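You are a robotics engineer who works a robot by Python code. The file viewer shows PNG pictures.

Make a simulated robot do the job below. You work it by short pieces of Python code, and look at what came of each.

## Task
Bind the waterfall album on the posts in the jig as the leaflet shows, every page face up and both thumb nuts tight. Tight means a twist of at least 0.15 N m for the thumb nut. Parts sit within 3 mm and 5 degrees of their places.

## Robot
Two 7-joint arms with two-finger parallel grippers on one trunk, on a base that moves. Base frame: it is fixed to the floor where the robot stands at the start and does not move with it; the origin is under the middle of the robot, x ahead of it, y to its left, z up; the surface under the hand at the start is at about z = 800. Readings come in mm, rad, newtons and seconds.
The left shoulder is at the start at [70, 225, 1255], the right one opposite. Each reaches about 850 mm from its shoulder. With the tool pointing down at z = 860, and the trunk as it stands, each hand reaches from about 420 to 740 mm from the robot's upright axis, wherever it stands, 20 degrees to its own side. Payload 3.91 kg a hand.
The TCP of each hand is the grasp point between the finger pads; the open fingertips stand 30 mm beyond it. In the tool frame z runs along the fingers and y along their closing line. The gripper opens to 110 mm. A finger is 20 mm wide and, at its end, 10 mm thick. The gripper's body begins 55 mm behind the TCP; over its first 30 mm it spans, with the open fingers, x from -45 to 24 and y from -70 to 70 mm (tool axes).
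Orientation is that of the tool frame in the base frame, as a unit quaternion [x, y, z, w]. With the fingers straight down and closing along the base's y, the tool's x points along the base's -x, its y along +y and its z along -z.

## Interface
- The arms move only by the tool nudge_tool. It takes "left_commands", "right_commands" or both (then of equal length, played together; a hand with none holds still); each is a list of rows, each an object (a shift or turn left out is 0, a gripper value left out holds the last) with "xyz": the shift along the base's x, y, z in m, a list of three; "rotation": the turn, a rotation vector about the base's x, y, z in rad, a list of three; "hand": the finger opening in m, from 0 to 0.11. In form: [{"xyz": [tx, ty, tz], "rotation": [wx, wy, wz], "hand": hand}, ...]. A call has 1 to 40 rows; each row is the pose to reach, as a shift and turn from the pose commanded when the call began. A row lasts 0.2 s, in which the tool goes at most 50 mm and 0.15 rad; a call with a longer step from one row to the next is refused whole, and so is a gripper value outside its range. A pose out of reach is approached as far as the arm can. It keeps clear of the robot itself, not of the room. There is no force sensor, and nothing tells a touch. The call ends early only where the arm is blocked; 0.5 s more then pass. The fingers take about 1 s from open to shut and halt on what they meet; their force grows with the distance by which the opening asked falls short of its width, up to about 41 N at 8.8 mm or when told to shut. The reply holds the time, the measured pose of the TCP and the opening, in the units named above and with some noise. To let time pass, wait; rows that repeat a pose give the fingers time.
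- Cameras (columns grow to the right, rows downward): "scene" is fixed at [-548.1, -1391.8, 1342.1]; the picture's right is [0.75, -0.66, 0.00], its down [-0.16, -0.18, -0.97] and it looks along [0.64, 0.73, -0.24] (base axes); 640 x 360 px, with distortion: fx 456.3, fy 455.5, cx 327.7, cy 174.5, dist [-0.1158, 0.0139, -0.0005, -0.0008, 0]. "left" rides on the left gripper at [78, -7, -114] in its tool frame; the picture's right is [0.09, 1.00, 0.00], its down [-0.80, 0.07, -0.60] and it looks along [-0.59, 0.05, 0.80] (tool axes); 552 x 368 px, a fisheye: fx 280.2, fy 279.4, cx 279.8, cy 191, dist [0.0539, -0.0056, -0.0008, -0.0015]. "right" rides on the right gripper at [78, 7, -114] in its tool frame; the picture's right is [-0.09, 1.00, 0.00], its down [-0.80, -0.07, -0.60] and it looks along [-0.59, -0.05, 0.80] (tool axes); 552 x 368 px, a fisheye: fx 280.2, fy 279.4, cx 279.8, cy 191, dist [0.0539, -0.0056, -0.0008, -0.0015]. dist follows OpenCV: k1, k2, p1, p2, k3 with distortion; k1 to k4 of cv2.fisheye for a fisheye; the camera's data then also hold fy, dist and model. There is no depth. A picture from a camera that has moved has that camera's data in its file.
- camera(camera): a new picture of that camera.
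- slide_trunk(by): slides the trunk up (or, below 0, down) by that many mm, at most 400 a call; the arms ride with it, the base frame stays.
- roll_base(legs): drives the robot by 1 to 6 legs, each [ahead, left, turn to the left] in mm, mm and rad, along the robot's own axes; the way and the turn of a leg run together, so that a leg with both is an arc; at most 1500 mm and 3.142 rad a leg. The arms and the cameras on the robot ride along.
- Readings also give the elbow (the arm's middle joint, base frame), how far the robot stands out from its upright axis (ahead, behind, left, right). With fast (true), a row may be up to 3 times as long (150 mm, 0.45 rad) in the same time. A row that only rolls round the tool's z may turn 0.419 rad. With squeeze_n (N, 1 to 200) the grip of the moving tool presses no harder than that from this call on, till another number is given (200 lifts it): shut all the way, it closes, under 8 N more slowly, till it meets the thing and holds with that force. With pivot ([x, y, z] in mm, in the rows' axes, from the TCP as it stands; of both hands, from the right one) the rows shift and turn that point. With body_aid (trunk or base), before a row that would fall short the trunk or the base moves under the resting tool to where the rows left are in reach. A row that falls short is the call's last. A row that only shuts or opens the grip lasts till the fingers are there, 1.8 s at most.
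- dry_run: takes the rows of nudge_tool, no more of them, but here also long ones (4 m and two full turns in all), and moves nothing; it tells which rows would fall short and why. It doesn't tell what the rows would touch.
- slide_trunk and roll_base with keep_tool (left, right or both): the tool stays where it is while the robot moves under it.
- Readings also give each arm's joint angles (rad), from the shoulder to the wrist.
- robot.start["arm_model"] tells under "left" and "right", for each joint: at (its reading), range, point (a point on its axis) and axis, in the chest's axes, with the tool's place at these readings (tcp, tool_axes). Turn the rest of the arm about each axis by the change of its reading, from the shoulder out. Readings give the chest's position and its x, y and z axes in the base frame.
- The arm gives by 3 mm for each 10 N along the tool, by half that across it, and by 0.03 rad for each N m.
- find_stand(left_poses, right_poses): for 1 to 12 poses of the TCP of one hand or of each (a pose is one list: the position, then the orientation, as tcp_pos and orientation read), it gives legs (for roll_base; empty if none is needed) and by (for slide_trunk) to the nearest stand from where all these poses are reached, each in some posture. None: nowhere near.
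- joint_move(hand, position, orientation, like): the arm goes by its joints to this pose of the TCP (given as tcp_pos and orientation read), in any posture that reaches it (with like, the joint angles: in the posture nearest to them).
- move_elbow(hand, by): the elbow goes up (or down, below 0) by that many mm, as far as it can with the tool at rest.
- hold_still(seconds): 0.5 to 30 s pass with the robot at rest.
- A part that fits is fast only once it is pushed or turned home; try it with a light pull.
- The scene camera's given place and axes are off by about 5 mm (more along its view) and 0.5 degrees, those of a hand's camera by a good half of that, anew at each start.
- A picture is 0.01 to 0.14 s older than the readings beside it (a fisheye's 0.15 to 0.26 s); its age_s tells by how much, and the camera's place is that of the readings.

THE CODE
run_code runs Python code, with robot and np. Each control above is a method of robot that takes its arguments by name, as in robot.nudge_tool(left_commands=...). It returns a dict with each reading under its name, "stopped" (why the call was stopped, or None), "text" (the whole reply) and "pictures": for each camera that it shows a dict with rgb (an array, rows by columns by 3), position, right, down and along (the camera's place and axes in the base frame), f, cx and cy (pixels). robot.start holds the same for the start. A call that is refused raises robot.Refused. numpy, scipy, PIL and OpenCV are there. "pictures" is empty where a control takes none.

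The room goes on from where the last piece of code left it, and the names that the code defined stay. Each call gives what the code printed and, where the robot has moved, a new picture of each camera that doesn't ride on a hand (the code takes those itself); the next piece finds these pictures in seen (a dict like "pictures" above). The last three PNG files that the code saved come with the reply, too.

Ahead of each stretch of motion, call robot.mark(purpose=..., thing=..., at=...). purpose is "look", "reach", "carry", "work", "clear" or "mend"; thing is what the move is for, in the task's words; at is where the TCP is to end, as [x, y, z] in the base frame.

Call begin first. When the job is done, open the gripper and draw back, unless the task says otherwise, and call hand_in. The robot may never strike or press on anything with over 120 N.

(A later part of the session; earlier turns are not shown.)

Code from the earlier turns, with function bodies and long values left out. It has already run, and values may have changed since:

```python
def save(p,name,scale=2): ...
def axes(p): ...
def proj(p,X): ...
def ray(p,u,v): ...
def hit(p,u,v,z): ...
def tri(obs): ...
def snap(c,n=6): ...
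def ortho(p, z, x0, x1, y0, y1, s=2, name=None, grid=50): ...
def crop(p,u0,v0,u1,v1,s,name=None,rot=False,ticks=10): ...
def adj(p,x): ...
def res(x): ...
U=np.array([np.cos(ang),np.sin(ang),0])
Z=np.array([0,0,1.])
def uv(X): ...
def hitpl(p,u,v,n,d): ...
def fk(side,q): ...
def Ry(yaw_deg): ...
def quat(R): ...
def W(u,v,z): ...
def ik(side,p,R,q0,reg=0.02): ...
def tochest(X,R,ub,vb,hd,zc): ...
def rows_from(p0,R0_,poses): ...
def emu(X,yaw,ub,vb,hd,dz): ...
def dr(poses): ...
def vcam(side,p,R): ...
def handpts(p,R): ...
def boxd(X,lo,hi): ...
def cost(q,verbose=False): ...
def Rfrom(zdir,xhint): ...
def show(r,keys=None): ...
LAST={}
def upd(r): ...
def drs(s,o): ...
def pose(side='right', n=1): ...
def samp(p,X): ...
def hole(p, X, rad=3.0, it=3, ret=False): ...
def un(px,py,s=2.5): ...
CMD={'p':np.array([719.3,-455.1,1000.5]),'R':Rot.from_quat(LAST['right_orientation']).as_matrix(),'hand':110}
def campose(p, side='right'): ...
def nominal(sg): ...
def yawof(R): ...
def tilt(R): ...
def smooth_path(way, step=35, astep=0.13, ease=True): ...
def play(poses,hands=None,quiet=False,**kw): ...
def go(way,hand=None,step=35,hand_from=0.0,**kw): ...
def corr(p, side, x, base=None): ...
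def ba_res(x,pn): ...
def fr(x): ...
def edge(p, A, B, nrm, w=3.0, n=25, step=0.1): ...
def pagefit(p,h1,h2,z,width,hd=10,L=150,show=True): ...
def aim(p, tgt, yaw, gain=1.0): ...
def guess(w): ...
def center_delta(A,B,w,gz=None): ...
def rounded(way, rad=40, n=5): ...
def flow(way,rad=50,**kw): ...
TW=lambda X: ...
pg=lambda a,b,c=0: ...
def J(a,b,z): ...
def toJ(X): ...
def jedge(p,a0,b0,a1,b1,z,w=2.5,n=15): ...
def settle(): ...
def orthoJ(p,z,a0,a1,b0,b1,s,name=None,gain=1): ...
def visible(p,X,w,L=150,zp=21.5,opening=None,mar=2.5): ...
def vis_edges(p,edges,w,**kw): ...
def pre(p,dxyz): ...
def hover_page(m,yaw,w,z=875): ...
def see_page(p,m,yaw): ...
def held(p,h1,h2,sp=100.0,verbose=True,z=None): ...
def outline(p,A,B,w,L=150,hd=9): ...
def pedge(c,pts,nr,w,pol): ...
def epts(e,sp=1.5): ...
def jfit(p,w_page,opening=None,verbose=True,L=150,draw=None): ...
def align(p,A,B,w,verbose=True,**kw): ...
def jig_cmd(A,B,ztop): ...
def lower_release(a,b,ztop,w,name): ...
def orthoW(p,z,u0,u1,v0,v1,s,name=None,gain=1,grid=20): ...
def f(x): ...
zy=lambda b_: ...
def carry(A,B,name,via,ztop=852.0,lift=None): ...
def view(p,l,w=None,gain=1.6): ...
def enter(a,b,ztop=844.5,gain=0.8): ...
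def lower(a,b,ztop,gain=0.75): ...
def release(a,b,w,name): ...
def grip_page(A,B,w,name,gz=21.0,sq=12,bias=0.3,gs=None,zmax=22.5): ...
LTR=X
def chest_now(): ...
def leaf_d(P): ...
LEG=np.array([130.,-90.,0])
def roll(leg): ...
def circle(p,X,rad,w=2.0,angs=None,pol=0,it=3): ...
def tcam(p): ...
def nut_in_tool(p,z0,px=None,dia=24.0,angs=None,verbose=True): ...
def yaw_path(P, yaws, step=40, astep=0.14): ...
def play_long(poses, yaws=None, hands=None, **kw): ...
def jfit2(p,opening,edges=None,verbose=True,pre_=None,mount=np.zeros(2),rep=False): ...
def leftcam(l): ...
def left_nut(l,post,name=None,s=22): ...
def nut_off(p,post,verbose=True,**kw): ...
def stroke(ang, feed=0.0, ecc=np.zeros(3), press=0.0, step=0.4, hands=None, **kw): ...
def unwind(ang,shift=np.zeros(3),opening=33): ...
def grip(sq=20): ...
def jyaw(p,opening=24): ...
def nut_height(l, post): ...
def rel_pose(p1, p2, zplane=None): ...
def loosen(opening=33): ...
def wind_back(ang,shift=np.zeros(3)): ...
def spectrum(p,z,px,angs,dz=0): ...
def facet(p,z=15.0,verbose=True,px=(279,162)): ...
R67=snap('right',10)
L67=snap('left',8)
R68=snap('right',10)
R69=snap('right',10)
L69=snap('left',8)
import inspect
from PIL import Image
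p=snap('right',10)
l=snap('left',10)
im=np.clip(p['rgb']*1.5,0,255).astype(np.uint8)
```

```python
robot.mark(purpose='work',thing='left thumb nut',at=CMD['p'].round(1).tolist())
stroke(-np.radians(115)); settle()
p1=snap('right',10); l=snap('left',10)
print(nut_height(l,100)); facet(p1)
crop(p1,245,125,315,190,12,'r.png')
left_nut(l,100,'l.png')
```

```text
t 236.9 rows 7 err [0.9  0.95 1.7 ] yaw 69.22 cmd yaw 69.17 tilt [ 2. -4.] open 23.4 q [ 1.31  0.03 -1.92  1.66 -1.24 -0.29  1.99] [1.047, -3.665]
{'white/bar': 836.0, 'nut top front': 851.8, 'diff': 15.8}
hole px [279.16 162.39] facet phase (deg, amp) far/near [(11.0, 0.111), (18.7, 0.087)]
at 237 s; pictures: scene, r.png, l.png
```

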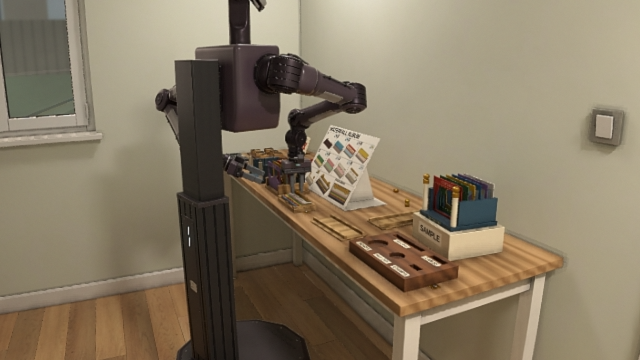

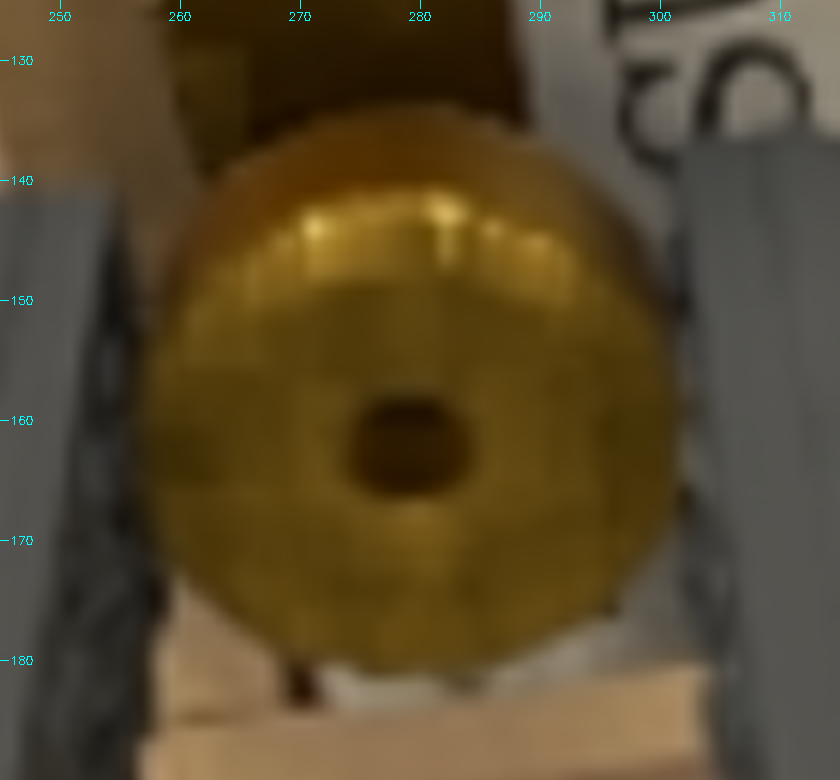

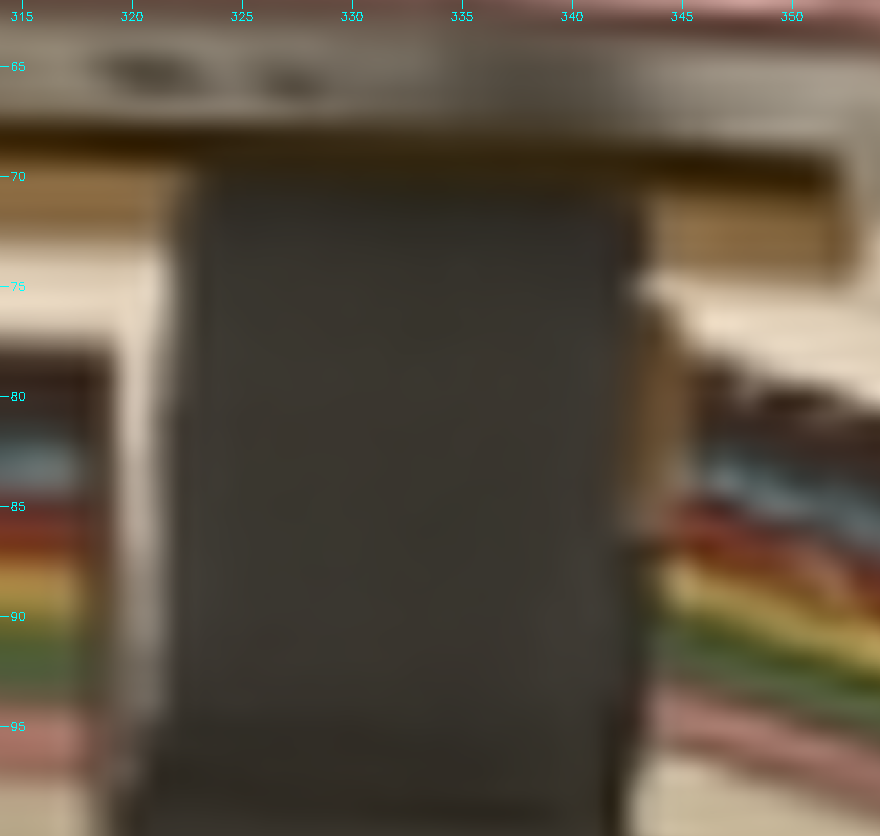

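```python
stroke(-np.radians(38.6)); settle()
p2=snap('right',12); l=snap('left',10)
print(nut_height(l,100)); facet(p2)
a=crop(p1,245,125,315,190,10,'r1.png'); b=crop(p2,245,125,315,190,10,'r2.png')
A=Image.open('r1.png'); B=Image.open('r2.png'); C=Image.new('RGB',(A.width*2,A.height)); C.paste(A,(0,0)); C.paste(B,(A.width,0)); C.save('r.png')
import os; os.remove('r1.png'); os.remove('r2.png')
left_nut(l,100,'l.png')
```

```text
t 238.8 rows 2 err [0.86 0.73 2.2 ] yaw 30.38 cmd yaw 30.57 tilt [ 4. -2.] open 24.2 q [ 1.28  0.05 -1.88  1.67 -1.27 -0.32  2.65] [0.349, -4.014]
{'white/bar': 836.0, 'nut top front': 850.3, 'diff': 14.3}
hole px [279.22 162.51] facet phase (deg, amp) far/near [(3.1, 0.084), (0.1, 0.087)]
at 239 s; pictures: scene, r.png, l.png
```

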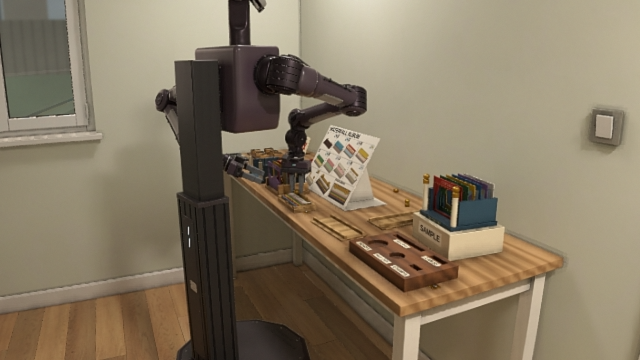

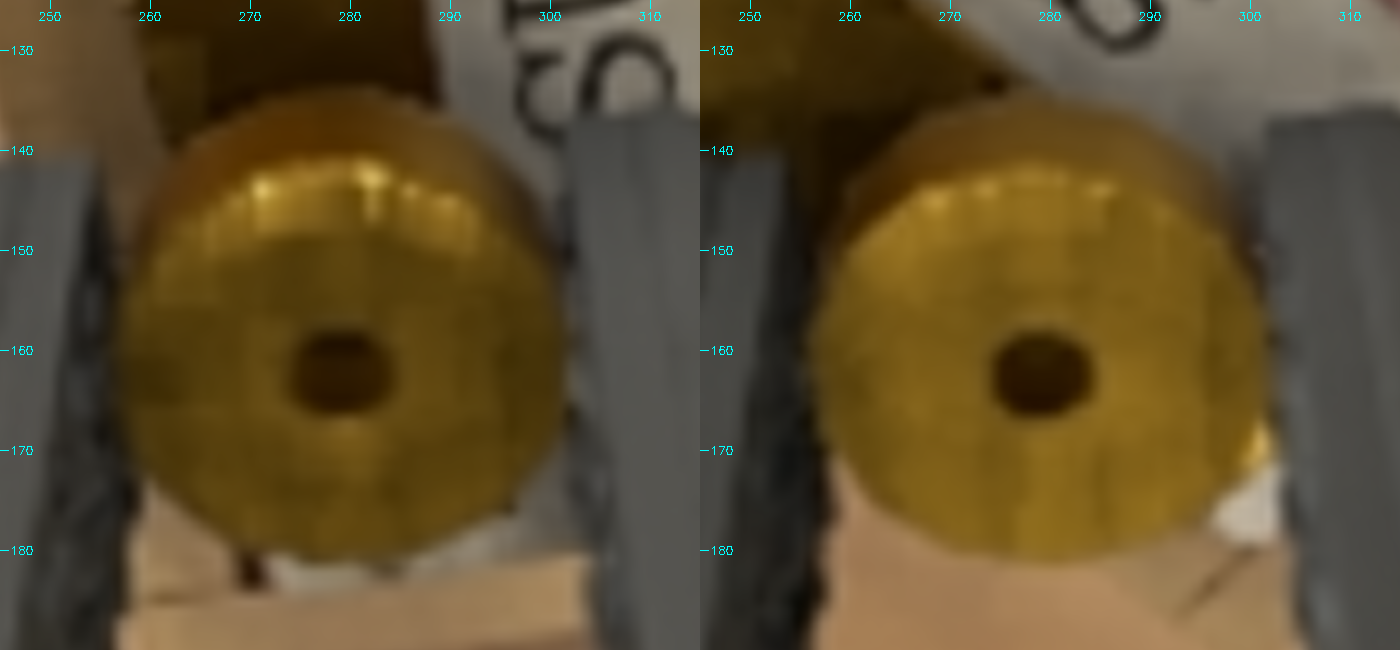

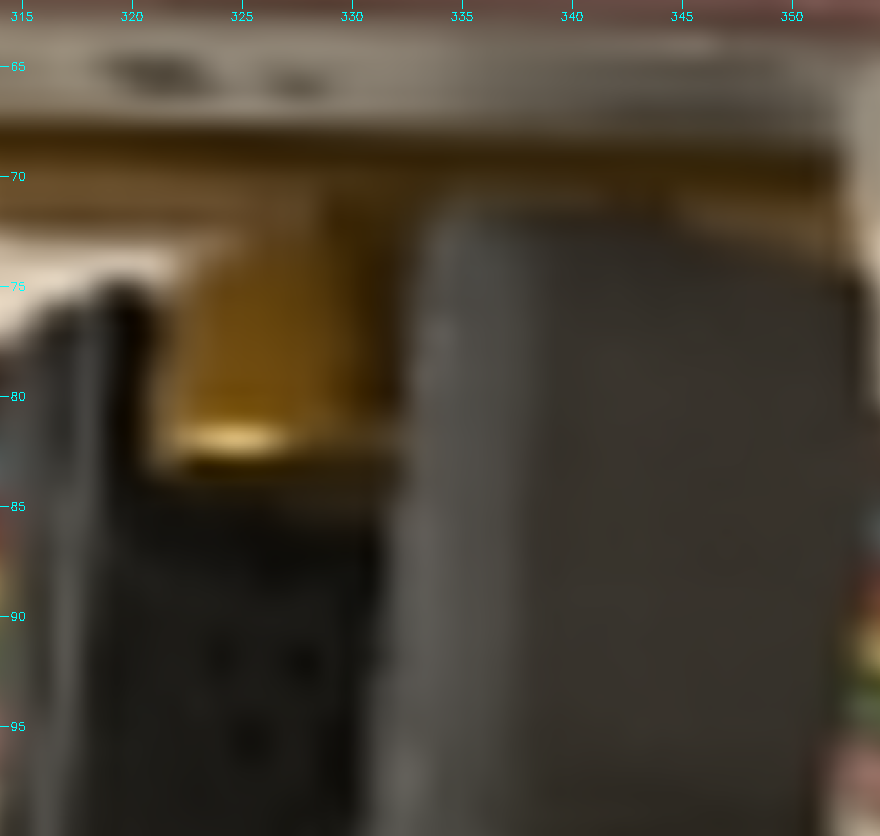

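```python
stroke(-0.27,step=0.07,hands={0:0},squeeze_n=24); settle()
p3=snap('right',12); l=snap('left',10)
print(nut_height(l,100)); facet(p3)
a=crop(p2,245,125,315,190,10,'r1.png'); b=crop(p3,245,125,315,190,10,'r2.png')
A=Image.open('r1.png'); B=Image.open('r2.png'); C=Image.new('RGB',(A.width*2,A.height)); C.paste(A,(0,0)); C.paste(B,(A.width,0)); C.save('r.png')
os.remove('r1.png'); os.remove('r2.png')
left_nut(l,100,'l.png')
```

```text
t 240.5 rows 4 err [1.33 0.55 0.2 ] yaw 15.29 cmd yaw 15.1 tilt [2. 5.] open 22.4 q [ 1.24  0.07 -1.84  1.67 -1.3  -0.36  2.89] [0.175, -4.189]
{'white/bar': 836.0, 'nut top front': 854.7, 'diff': 18.7}
hole px [279.31 163.66] facet phase (deg, amp) far/near [(12.1, 0.168), (13.7, 0.045)]
at 241 s; pictures: scene, r.png, l.png
```

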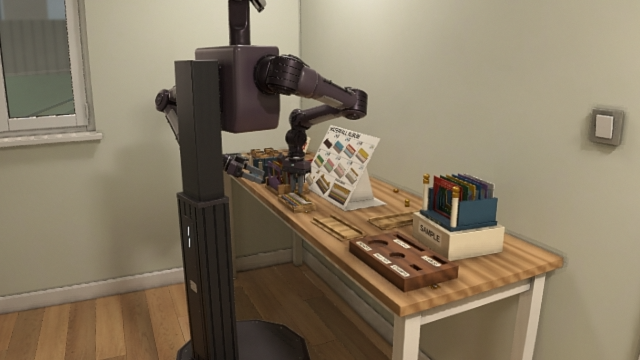

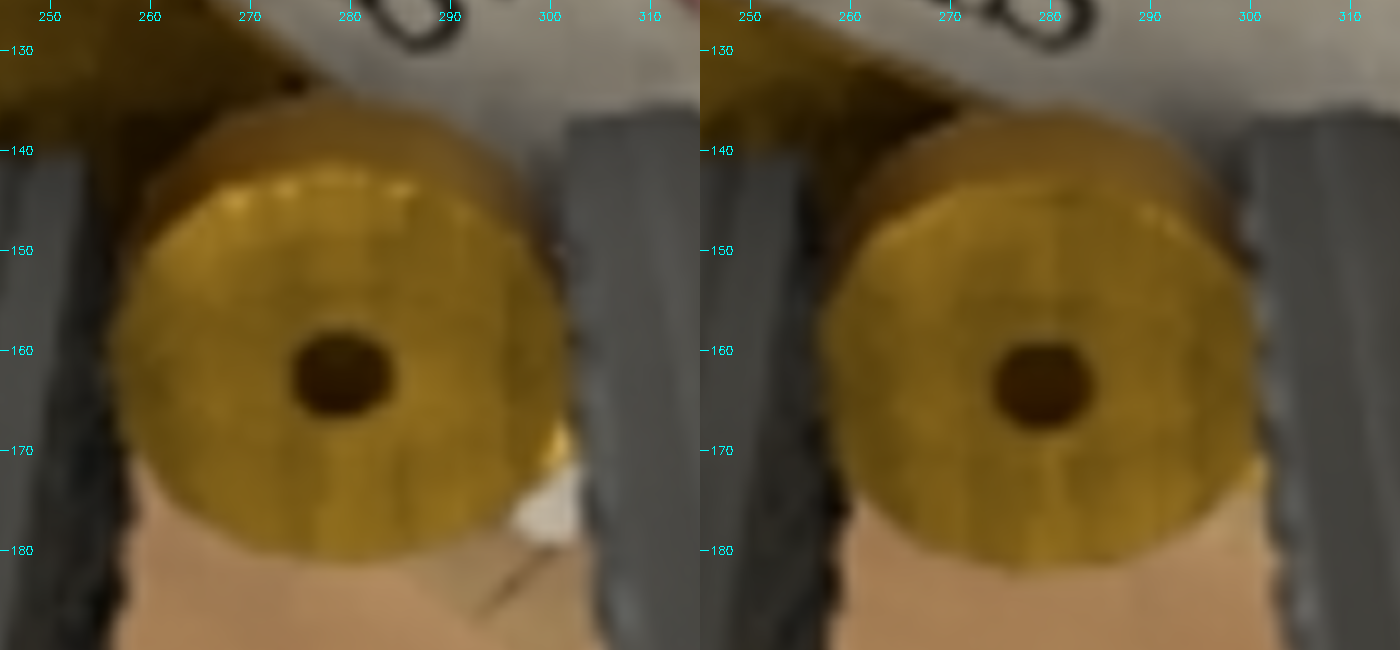

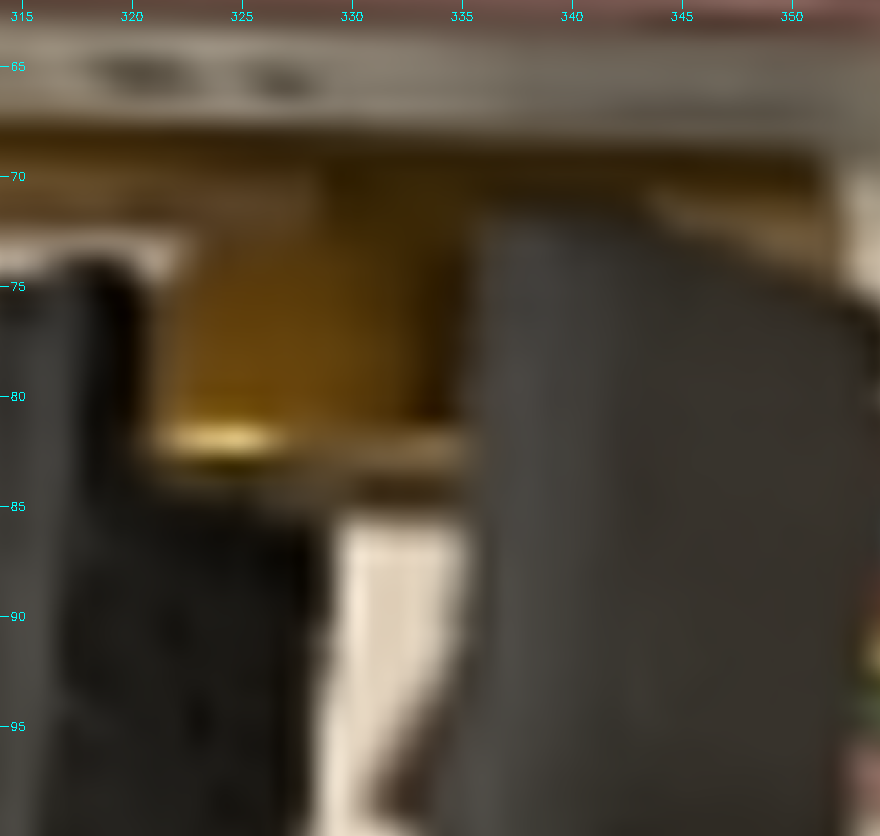

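```python
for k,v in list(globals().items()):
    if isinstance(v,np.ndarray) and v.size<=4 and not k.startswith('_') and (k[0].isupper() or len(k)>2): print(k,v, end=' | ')
print()
print(LAST['text'])
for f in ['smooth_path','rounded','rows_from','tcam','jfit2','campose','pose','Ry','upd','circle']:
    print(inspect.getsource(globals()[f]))
```

```text
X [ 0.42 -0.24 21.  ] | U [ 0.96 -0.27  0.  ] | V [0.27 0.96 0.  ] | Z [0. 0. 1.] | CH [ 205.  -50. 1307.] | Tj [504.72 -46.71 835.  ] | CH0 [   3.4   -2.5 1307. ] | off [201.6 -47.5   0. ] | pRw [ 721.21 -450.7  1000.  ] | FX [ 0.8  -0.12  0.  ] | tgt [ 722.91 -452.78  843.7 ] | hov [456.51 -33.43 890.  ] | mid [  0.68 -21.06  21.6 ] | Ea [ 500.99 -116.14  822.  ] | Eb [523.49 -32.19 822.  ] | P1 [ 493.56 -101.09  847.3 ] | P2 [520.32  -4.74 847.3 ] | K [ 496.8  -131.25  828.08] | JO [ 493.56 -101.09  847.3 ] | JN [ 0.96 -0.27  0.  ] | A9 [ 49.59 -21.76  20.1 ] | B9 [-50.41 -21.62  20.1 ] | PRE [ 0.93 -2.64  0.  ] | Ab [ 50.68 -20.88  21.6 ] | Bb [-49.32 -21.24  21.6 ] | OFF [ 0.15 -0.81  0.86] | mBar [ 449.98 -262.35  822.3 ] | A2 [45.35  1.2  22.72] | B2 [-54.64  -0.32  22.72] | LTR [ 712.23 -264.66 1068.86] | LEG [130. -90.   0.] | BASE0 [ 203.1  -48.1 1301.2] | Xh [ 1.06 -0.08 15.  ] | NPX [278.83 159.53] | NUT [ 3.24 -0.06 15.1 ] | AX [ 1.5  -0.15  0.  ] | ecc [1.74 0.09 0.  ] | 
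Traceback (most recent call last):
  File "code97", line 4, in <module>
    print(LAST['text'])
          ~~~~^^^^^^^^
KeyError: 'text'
at 241 s; pictures: none, as the robot has not moved
```

```python
ims=[]
for k in ['R46','R47','R48','R49','R50','R51']:
    p_=globals()[k]; t,R=campose(p_); print(k,uv(t),round(yawof(R),1),'nutB px',proj(p_,W(933.5,72,815.6)))
    ims.append(np.clip(p_['rgb'],0,255).astype(np.uint8))
Image.fromarray(np.vstack([np.hstack(ims[:2]),np.hstack(ims[2:4]),np.hstack(ims[4:6])])).resize((1380,1380),Image.LANCZOS).save('a.png')
```

```text
R46 [ 893.89 -222.05  920.52] 74.6 nutB px [270.46 304.39]
R47 [890.95  -9.95 866.52] 74.6 nutB px [237.21 230.36]
R48 [888.3   -7.68 834.37] 74.6 nutB px [228.31 258.9 ]
R49 [887.8   -7.82 832.41] 74.7 nutB px [227.16 261.12]
R50 [ 729.74 -171.94  914.5 ] 74.6 nutB px [155.89 289.86]
R51 [502.91 134.75 881.99] -15.5 nutB px [266.04 360.31]
at 241 s; pictures: a.png
```

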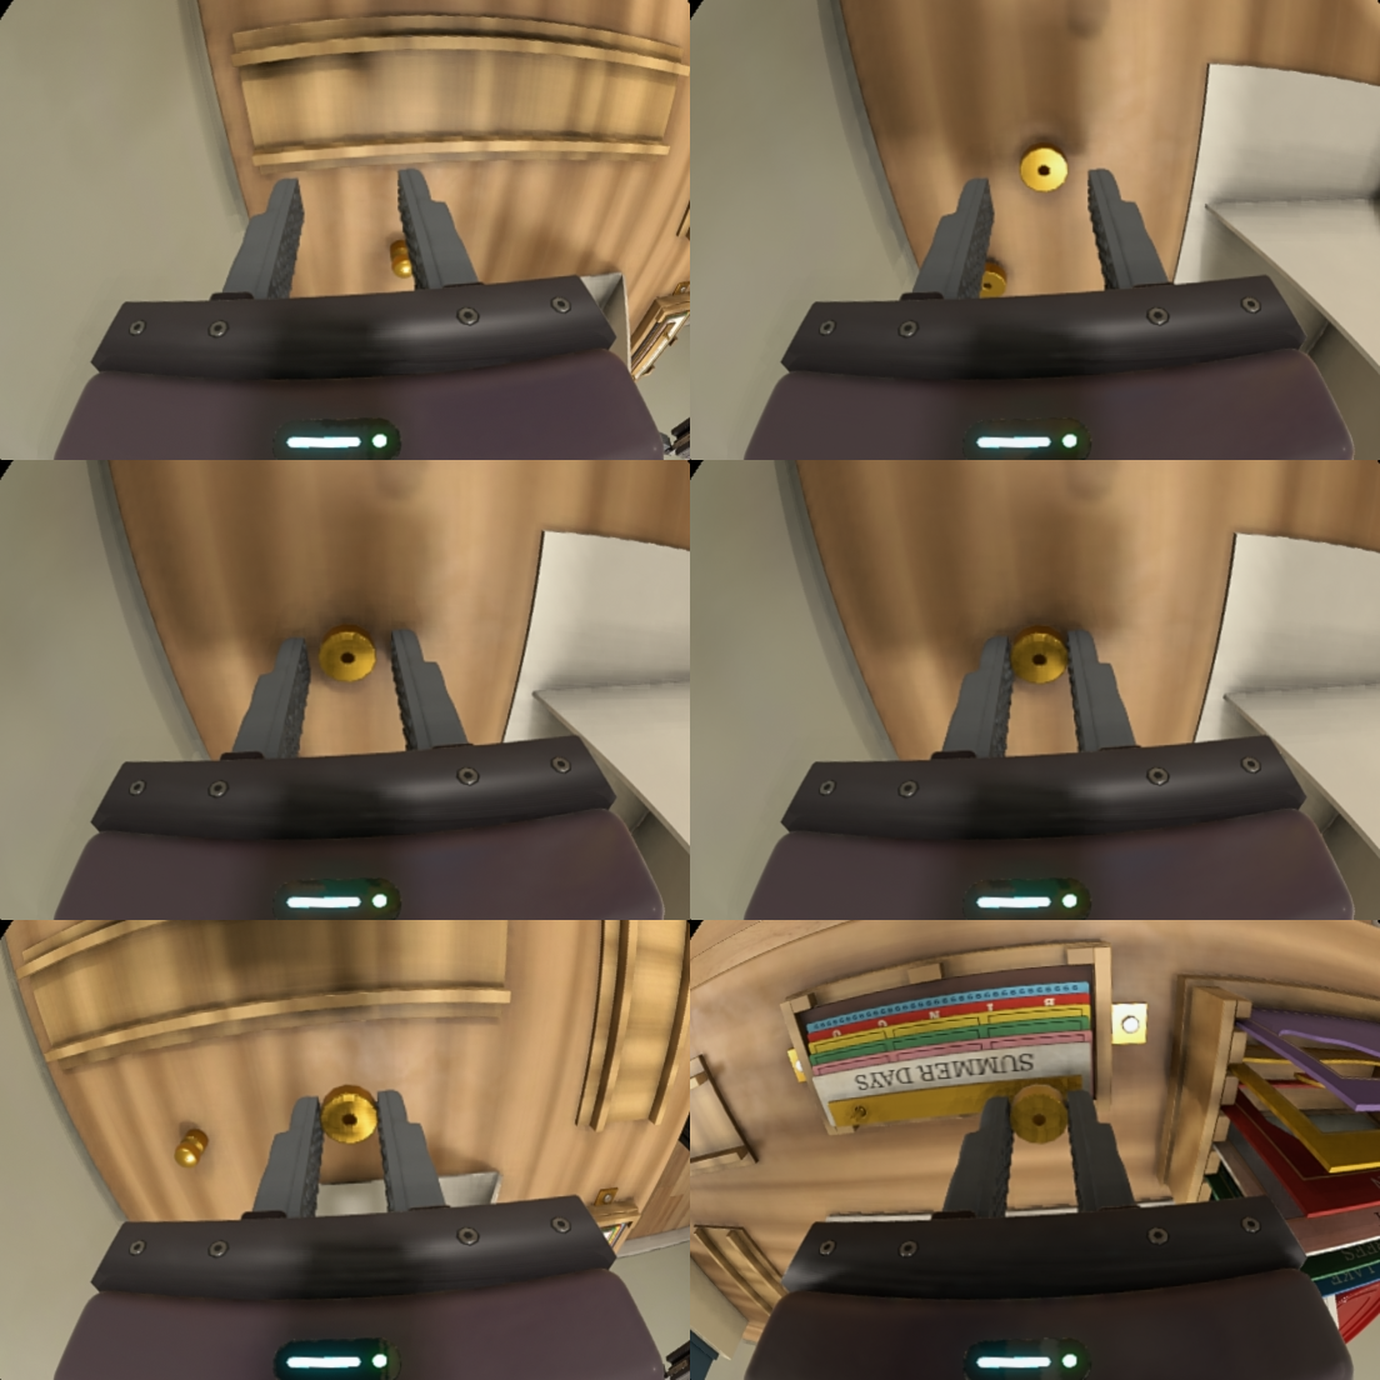

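```python
print(uv(LTR))
```

```text
[ 756.94  -66.02 1068.86]
at 241 s; pictures: none, as the robot has not moved
```

```python
def sim(path,ch,q):
    for u_,v_,z_,y_ in path:
        X=W(u_,v_,z_); 
        q,e1,e2=ik('right',X-ch,Ry(y_),q)
        t,R,pts,ax=fk('right',q); pts=pts+ch
        fore=np.array([pts[3]+(pts[4]-pts[3])*s for s in np.linspace(0,1,12)]+[pts[4]+(pts[5]-pts[4])*s for s in np.linspace(0,1,4)])
        hp=handpts(X,Ry(y_))
        print((u_,v_,z_,y_),'err',round(e1,1),round(e2,3),'q',q.round(2),'elbow',uv(pts[3]).round(),'w4',uv(pts[4]).round(),'w5',uv(pts[5]).round(),'fore-leaf',leaf_d(fore).min().round(),'hand-leaf',leaf_d(hp).min().round(),'max u',(hp@U).max().round())
    return q
q0=np.array(LAST['right_joint angles']); ch=chest_now()
q1=sim([(503,134,905,15),(520,0,915,15),(540,-150,920,15),(640,-160,920,15),(743,-170,920,15)],ch,q0)
ch2=ch+np.array([130,-90,0]); d_=uv(np.array([130.,-90,0])); print(d_)
q2=sim([(892,-222,920,15),(910,-150,905,10),(918,-64,885,0),(925,10,875,-5),(933.5,72,865,-8),(933.5,72,832,-8)],ch2,q1)
print()
q2=sim([(892,-222,920,74.6),(888,-8,832,74.6)],ch2,q1)
```

```text
(503, 134, 905, 15) err 0.0 0.0 q [ 1.31  0.1  -1.79  1.75 -1.38 -0.3   2.96] elbow [ 616. -123. 1225.] w4 [ 524.  141. 1167.] w5 [ 503.  134. 1095.] fore-leaf 215.0 hand-leaf 97.0 max u 577.0
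(520, 0, 915, 15) err 0.0 0.0 q [ 1.34  0.57 -1.83  2.14 -1.35 -0.37  2.86] elbow [ 619. -262. 1241.] w4 [ 546.    7. 1175.] w5 [ 520.    0. 1105.] fore-leaf 226.0 hand-leaf 86.0 max u 594.0
(540, -150, 920, 15) err 0.0 0.0 q [ 1.33  1.21 -1.86  2.33 -1.24 -0.4   2.37] elbow [ 521. -423. 1273.] w4 [ 569. -157. 1179.] w5 [ 540. -150. 1110.] fore-leaf 230.0 hand-leaf 133.0 max u 614.0
(640, -160, 920, 15) err 0.0 0.0 q [ 1.39  1.15 -1.8   2.02 -1.24 -0.23  2.15] elbow [ 537. -410. 1277.] w4 [ 656. -168. 1183.] w5 [ 640. -160. 1110.] fore-leaf 160.0 hand-leaf 58.0 max u 714.0
(743, -170, 920, 15) err 0.0 0.0 q [ 1.41  1.   -1.76  1.62 -1.25 -0.1   1.92] elbow [ 568. -376. 1275.] w4 [ 749. -175. 1185.] w5 [ 743. -170. 1110.] fore-leaf 121.0 hand-leaf 31.0 max u 817.0
[149.23 -52.25   0.  ]
(892, -222, 920, 15) err 0.0 0.0 q [ 1.41  1.   -1.76  1.62 -1.25 -0.1   1.92] elbow [ 717. -429. 1275.] w4 [ 898. -227. 1185.] w5 [ 892. -222. 1110.] fore-leaf 217.0 hand-leaf 146.0 max u 966.0
(910, -150, 905, 10) err 0.0 0.0 q [ 1.39  0.77 -1.76  1.47 -1.24 -0.09  2.09] elbow [ 752. -369. 1263.] w4 [ 916. -154. 1170.] w5 [ 910. -150. 1095.] fore-leaf 181.0 hand-leaf 122.0 max u 981.0
(918, -64, 885, 0) err 0.0 0.0 q [ 1.36  0.49 -1.77  1.25 -1.23 -0.08  2.33] elbow [ 774. -291. 1247.] w4 [ 923.  -67. 1150.] w5 [ 918.  -64. 1075.] fore-leaf 161.0 hand-leaf 77.0 max u 980.0
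(925, 10, 875, -5) err 0.0 0.0 q [ 1.34  0.23 -1.79  0.97 -1.23 -0.03  2.42] elbow [ 774. -213. 1236.] w4 [ 927.    9. 1140.] w5 [ 925.   10. 1065.] fore-leaf 157.0 hand-leaf 77.0 max u 982.0
(933.5, 72, 865, -8) err 0.0 0.0 q [ 1.31 -0.08 -1.85  0.54 -1.22  0.08  2.38] elbow [ 748. -124. 1226.] w4 [ 928.   76. 1130.] w5 [ 934.   72. 1055.] fore-leaf 134.0 hand-leaf 89.0 max u 987.0
(933.5, 72, 832, -8) err 0.0 0.0 q [ 1.24 -0.2  -1.97  0.31 -1.15  0.2   2.33] elbow [ 725.  -94. 1205.] w4 [ 922.   81. 1095.] w5 [ 934.   72. 1022.] fore-leaf 104.0 hand-leaf 104.0 max u 987.0

(892, -222, 920, 74.6) err 0.0 0.0 q [ 1.41  1.   -1.76  1.62 -1.25 -0.1   0.88] elbow [ 717. -429. 1275.] w4 [ 898. -227. 1185.] w5 [ 892. -222. 1110.] fore-leaf 217.0 hand-leaf 142.0 max u 962.0
(888, -8, 832, 74.6) err 0.0 0.0 q [ 1.26  0.31 -1.81  1.12 -1.15 -0.12  1.09] elbow [ 770. -240. 1215.] w4 [ 896.  -12. 1096.] w5 [ 888.   -8. 1022.] fore-leaf 122.0 hand-leaf 113.0 max u 958.0
at 241 s; pictures: none, as the robot has not moved
```

```python
way=[(CMD['p']+Z*42,Ry(20)),(W(550,-170,920),Ry(8)),(W(743,-188,920),Ry(-5))]
poses=smooth_path(rounded([(CMD['p'],CMD['R'])]+way,70),40)
print(len(poses)); print(np.array([np.r_[uv(p_),leaf_d(handpts(p_,R_)).min()] for p_,R_ in poses]).round())
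print(robot.dry_run(right_commands=rows_from(CMD['p'],CMD['R'],poses))['text'][:600])
```

```text
17
[[ 501.  136.  870.   82.]
 [ 501.  136.  885.   87.]
 [ 504.  120.  902.   92.]
 [ 509.   86.  908.   91.]
 [ 515.   47.  911.   87.]
 [ 521.    9.  913.   84.]
 [ 528.  -30.  914.   84.]
 [ 534.  -69.  916.  101.]
 [ 541. -107.  917.  123.]
 [ 556. -143.  919.  110.]
 [ 586. -168.  920.   92.]
 [ 624. -177.  920.   68.]
 [ 663. -181.  920.   47.]
 [ 698. -184.  920.   49.]
 [ 723. -186.  920.   53.]
 [ 738. -188.  920.   61.]
 [ 743. -188.  920.   64.]]
every row is in reach
at 241 s; pictures: scene
```

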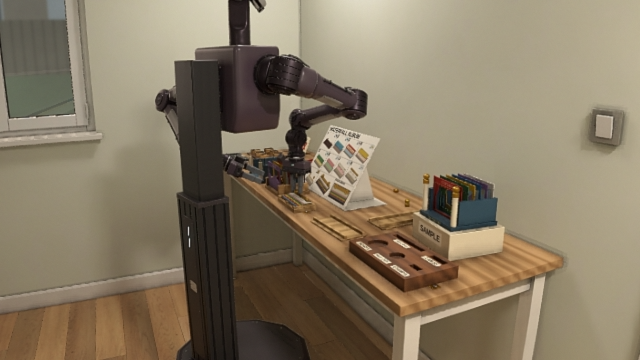

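```python
robot.mark(purpose='clear',thing='left thumb nut',at=(CMD['p']+Z*20).round(1).tolist())
play([(CMD['p'],CMD['R'])],hands=[42],quiet=True)
robot.mark(purpose='reach',thing='second thumb nut',at=W(743,-188,920).round(1).tolist())
play(poses); settle()
L70=snap('left',12); print(nut_height(L70,100))
crop(L70,215,45,375,115,8,'l.png')
R70=snap('right',6); Image.fromarray(np.clip(R70['rgb'],0,255).astype(np.uint8)).resize((1104,736),Image.LANCZOS).save('r.png')
```

```text
t 245.6 tcp uv [ 743.09 -189.06  920.5 ] err [ 0.09 -1.06  0.5 ] yaw -5.27 tilt [ 1. -4.] open 42.8 q [ 1.56  1.02 -1.96  1.66 -1.17 -0.04  2.29] chest 1307.3
{'white/bar': 836.0, 'nut top front': 851.0, 'diff': 15.0}
at 246 s; pictures: scene, l.png, r.png
```

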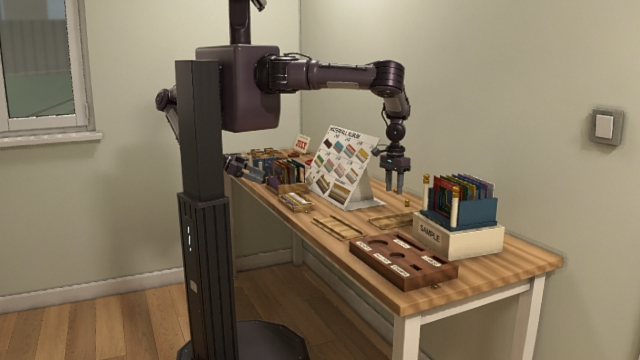

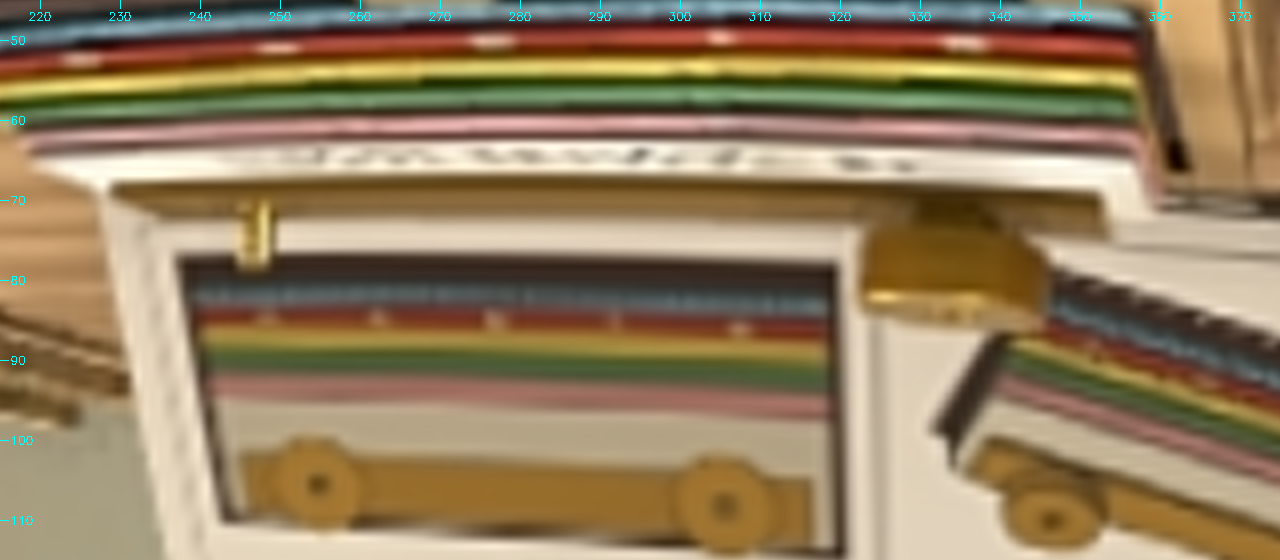

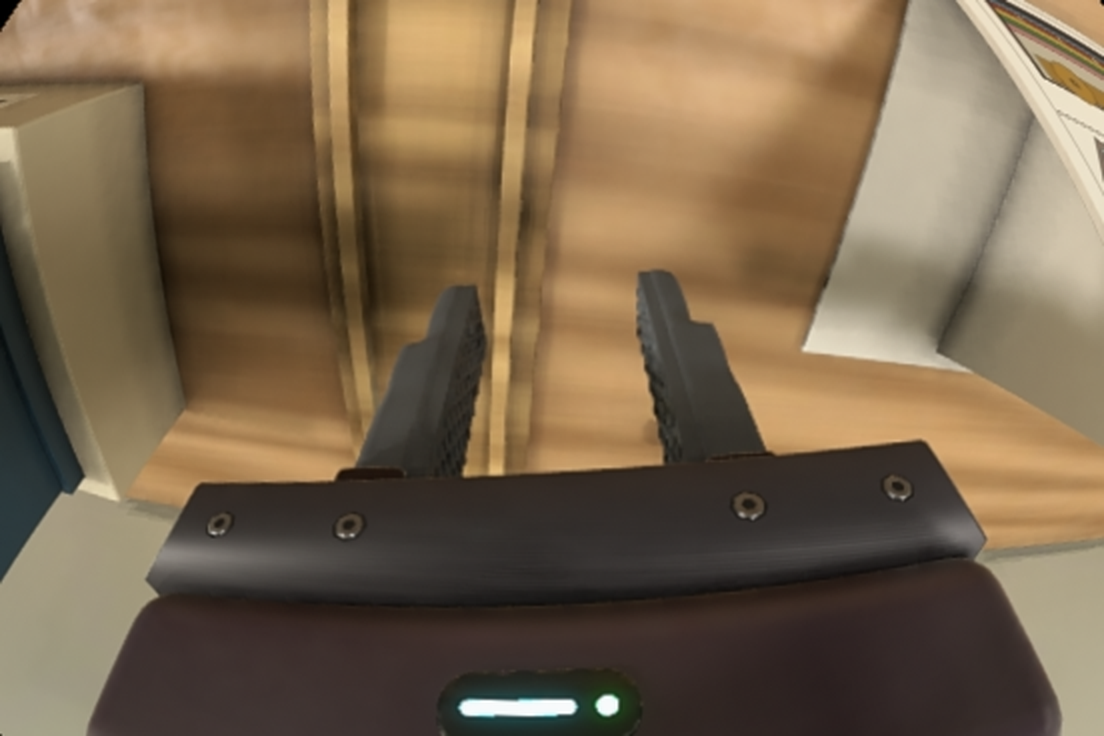

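```python
robot.mark(purpose='reach',thing='second thumb nut',at=W(892,-240,920).round(1).tolist())
r=roll(LEG); settle()
R71=snap('right',6); Image.fromarray(np.clip(R71['rgb'],0,255).astype(np.uint8)).resize((1104,736),Image.LANCZOS).save('r.png')
CMD['R']=Ry(yawof(CMD['R']))
way=[(W(915,-120,900),Ry(-10)),(W(925,0,878),Ry(-13)),(W(931,72,866),Ry(-13))]
poses=smooth_path(rounded([(CMD['p'],CMD['R'])]+way,60),38)
print(len(poses)); print(np.array([np.r_[uv(p_),leaf_d(handpts(p_,R_)).min(),(handpts(p_,R_)@U).max()] for p_,R_ in poses]).round())
print(robot.dry_run(right_commands=rows_from(CMD['p'],CMD['R'],poses+[(W(933.5,72,832),Ry(-13))]))['text'][:600])
```

```text
stopped None t 248.1 moved [129.3 -89.7  -1.7] base [335.7, -136.1, -0.01] chest [338.0, -140.2, 1306.0] [1.0, -0.0086, -0.0025] tcp [ 891.86 -241.53  918.9 ] yaw -5.272742743921654 left [488.37  96.66 923.7 ]
11
[[ 893. -233.  919.  155.  949.]
 [ 897. -211.  915.  145.  953.]
 [ 904. -177.  909.  135.  958.]
 [ 910. -140.  903.  109.  963.]
 [ 915. -103.  897.   82.  967.]
 [ 919.  -66.  890.   67.  969.]
 [ 923.  -29.  883.   71.  971.]
 [ 926.    8.  877.   76.  974.]
 [ 929.   43.  871.   81.  976.]
 [ 930.   65.  867.   84.  978.]
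 [ 931.   72.  866.   86.  979.]]
every row is in reach
at 249 s; pictures: scene, r.png
```

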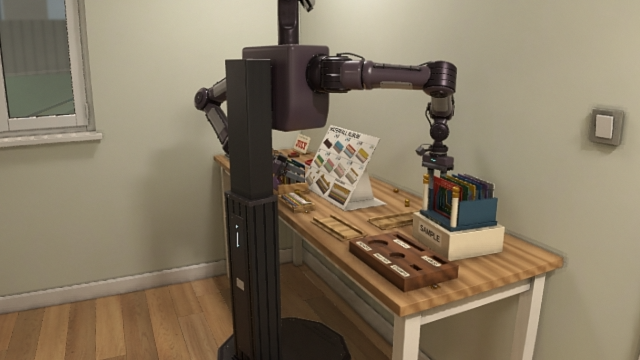

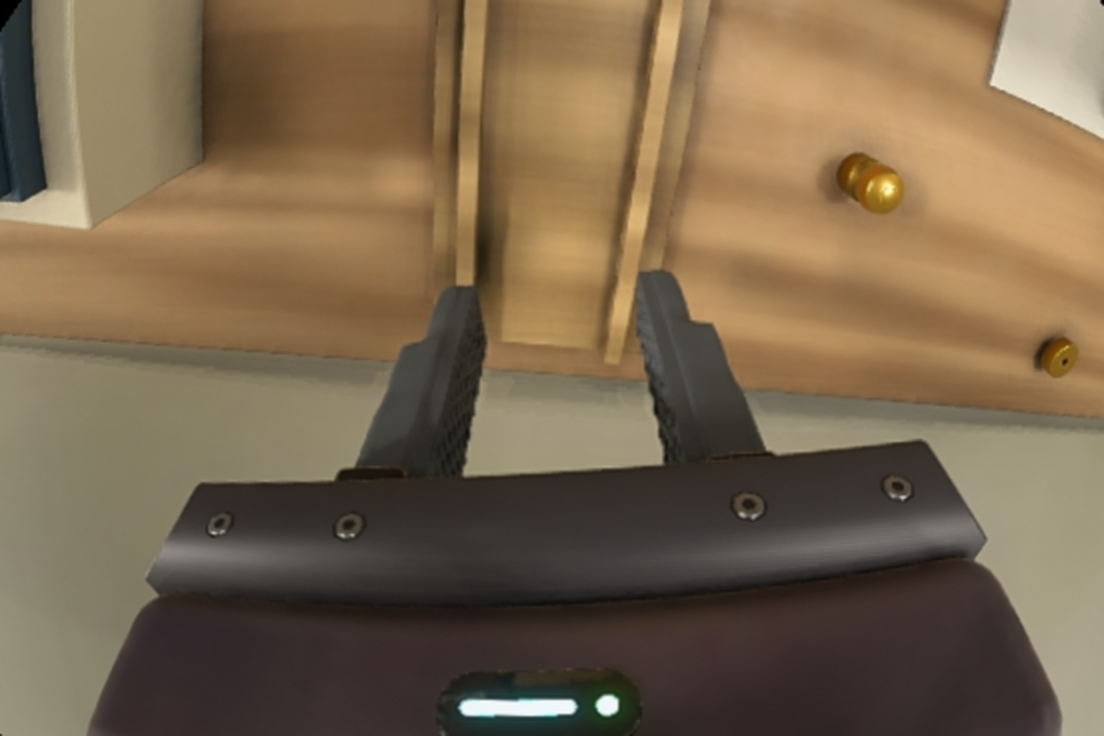

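```python
crop(R71,505,158,552,200,20,'r.png')
print('nut',uv(hit(R71,532,180.3,815.6)), 'pred px',proj(R71,W(933.5,72,815.6)))
print('finial',uv(hit(R71,429,88,803.6)))
for px in [(20,168),(150,178),(300,189),(450,200),(540,207)]: print(uv(hit(R71,*px,803.6)))
```

```text
nut [929.4   71.84 815.6 ] pred px [530.52 183.04]
finial [ 857.19 -111.03  803.6 ]
[ 975.9  -565.13  803.6 ]
[ 977.72 -369.77  803.6 ]
[ 977.96 -212.12  803.6 ]
[977.41 -32.89 803.6 ]
[977.04 145.07 803.6 ]
at 249 s; pictures: r.png
```

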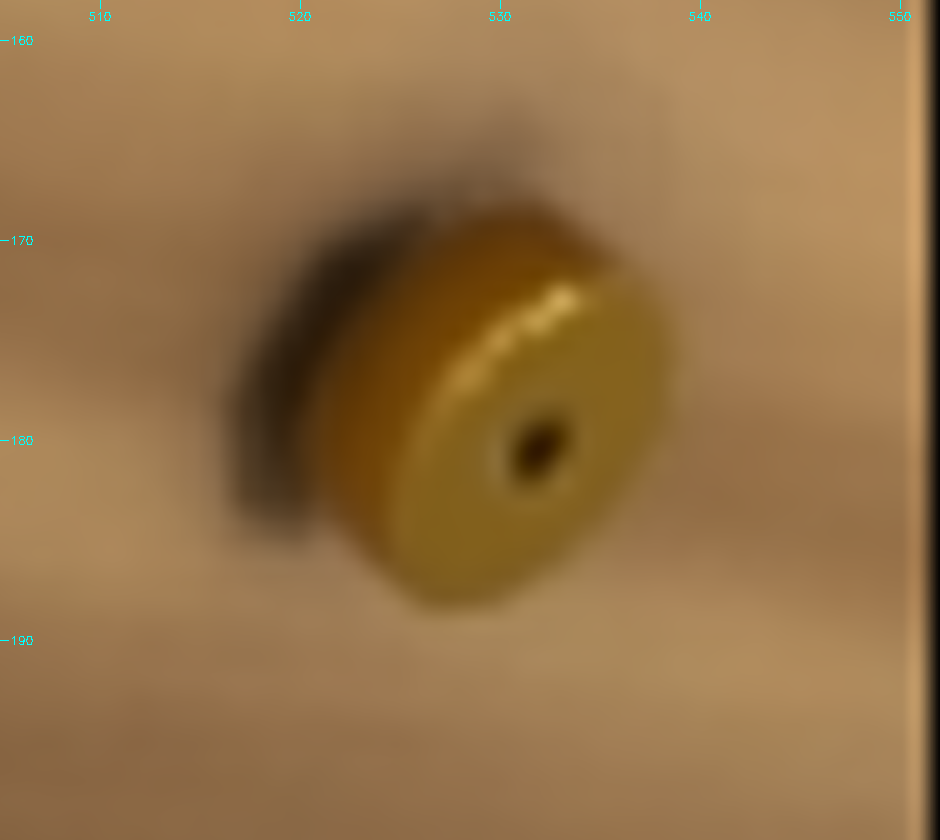

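```python
robot.mark(purpose='reach',thing='second thumb nut',at=W(931,72,832).round(1).tolist())
play(poses); settle()
R72=snap('right',10); Image.fromarray(np.clip(R72['rgb'],0,255).astype(np.uint8)).resize((1104,736),Image.LANCZOS).save('r.png')
```

```text
t 251.3 tcp uv [928.25  71.47 867.9 ] err [-2.75 -0.53  1.9 ] yaw -13.21 tilt [-1. -4.] open 42.8 q [ 1.35 -0.05 -1.9   0.66 -1.2   0.1   2.56] chest 1307.4
at 252 s; pictures: scene, r.png
```

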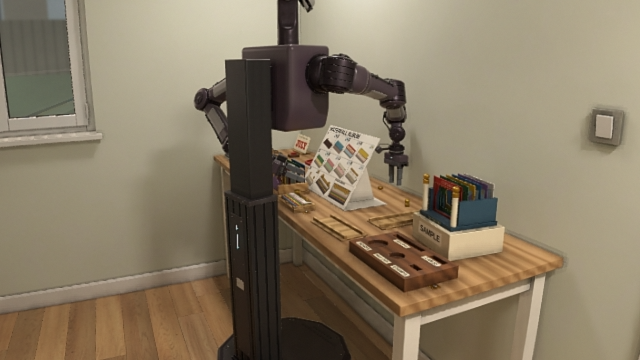

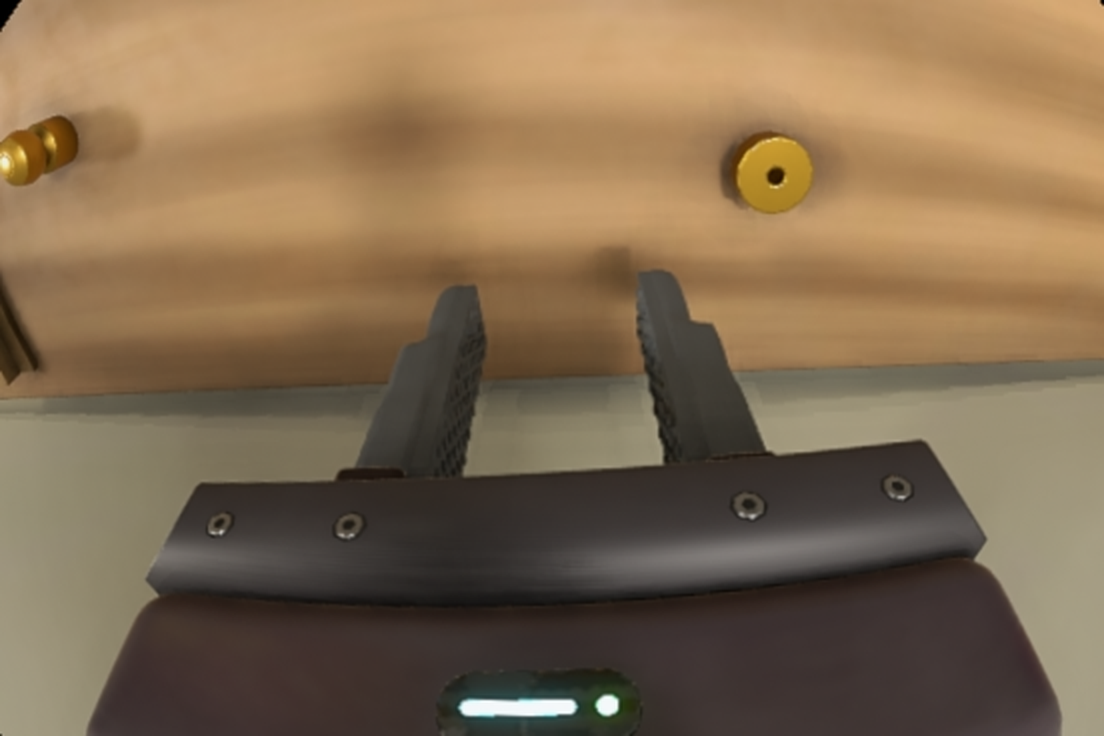

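```python
print('nut',uv(hit(R72,387.7,87.5,815.6)),'pred px',proj(R72,W(930,72,815.6)))
print('finial base',uv(hit(R72,30,70,803.6)),'pred',proj(R72,W(857,-111,803.6)))
for px in [(20,198),(150,193),(300,187.5),(450,182),(540,179.5)]: print(uv(hit(R72,*px,803.6)))
R73=snap('right',10)
print(np.abs(R73['rgb']-R72['rgb'])[60:115,360:415].mean())
crop(R73,355,55,420,120,14,'r.png')
S2=snap('scene',10); crop(S2,350,150,430,220,12,'a.png')
```

```text
nut [896.91 141.11 815.6 ] pred px [278.61 137.92]
finial base [ 856.27 -116.28  803.6 ] pred [34.46 69.28]
[ 977.52 -213.54  803.6 ]
[978.67 -39.93 803.6 ]
[979.35  86.02 803.6 ]
[979.57 216.35 803.6 ]
[980.48 334.1  803.6 ]
1.447030303030303
at 252 s; pictures: r.png, a.png
```

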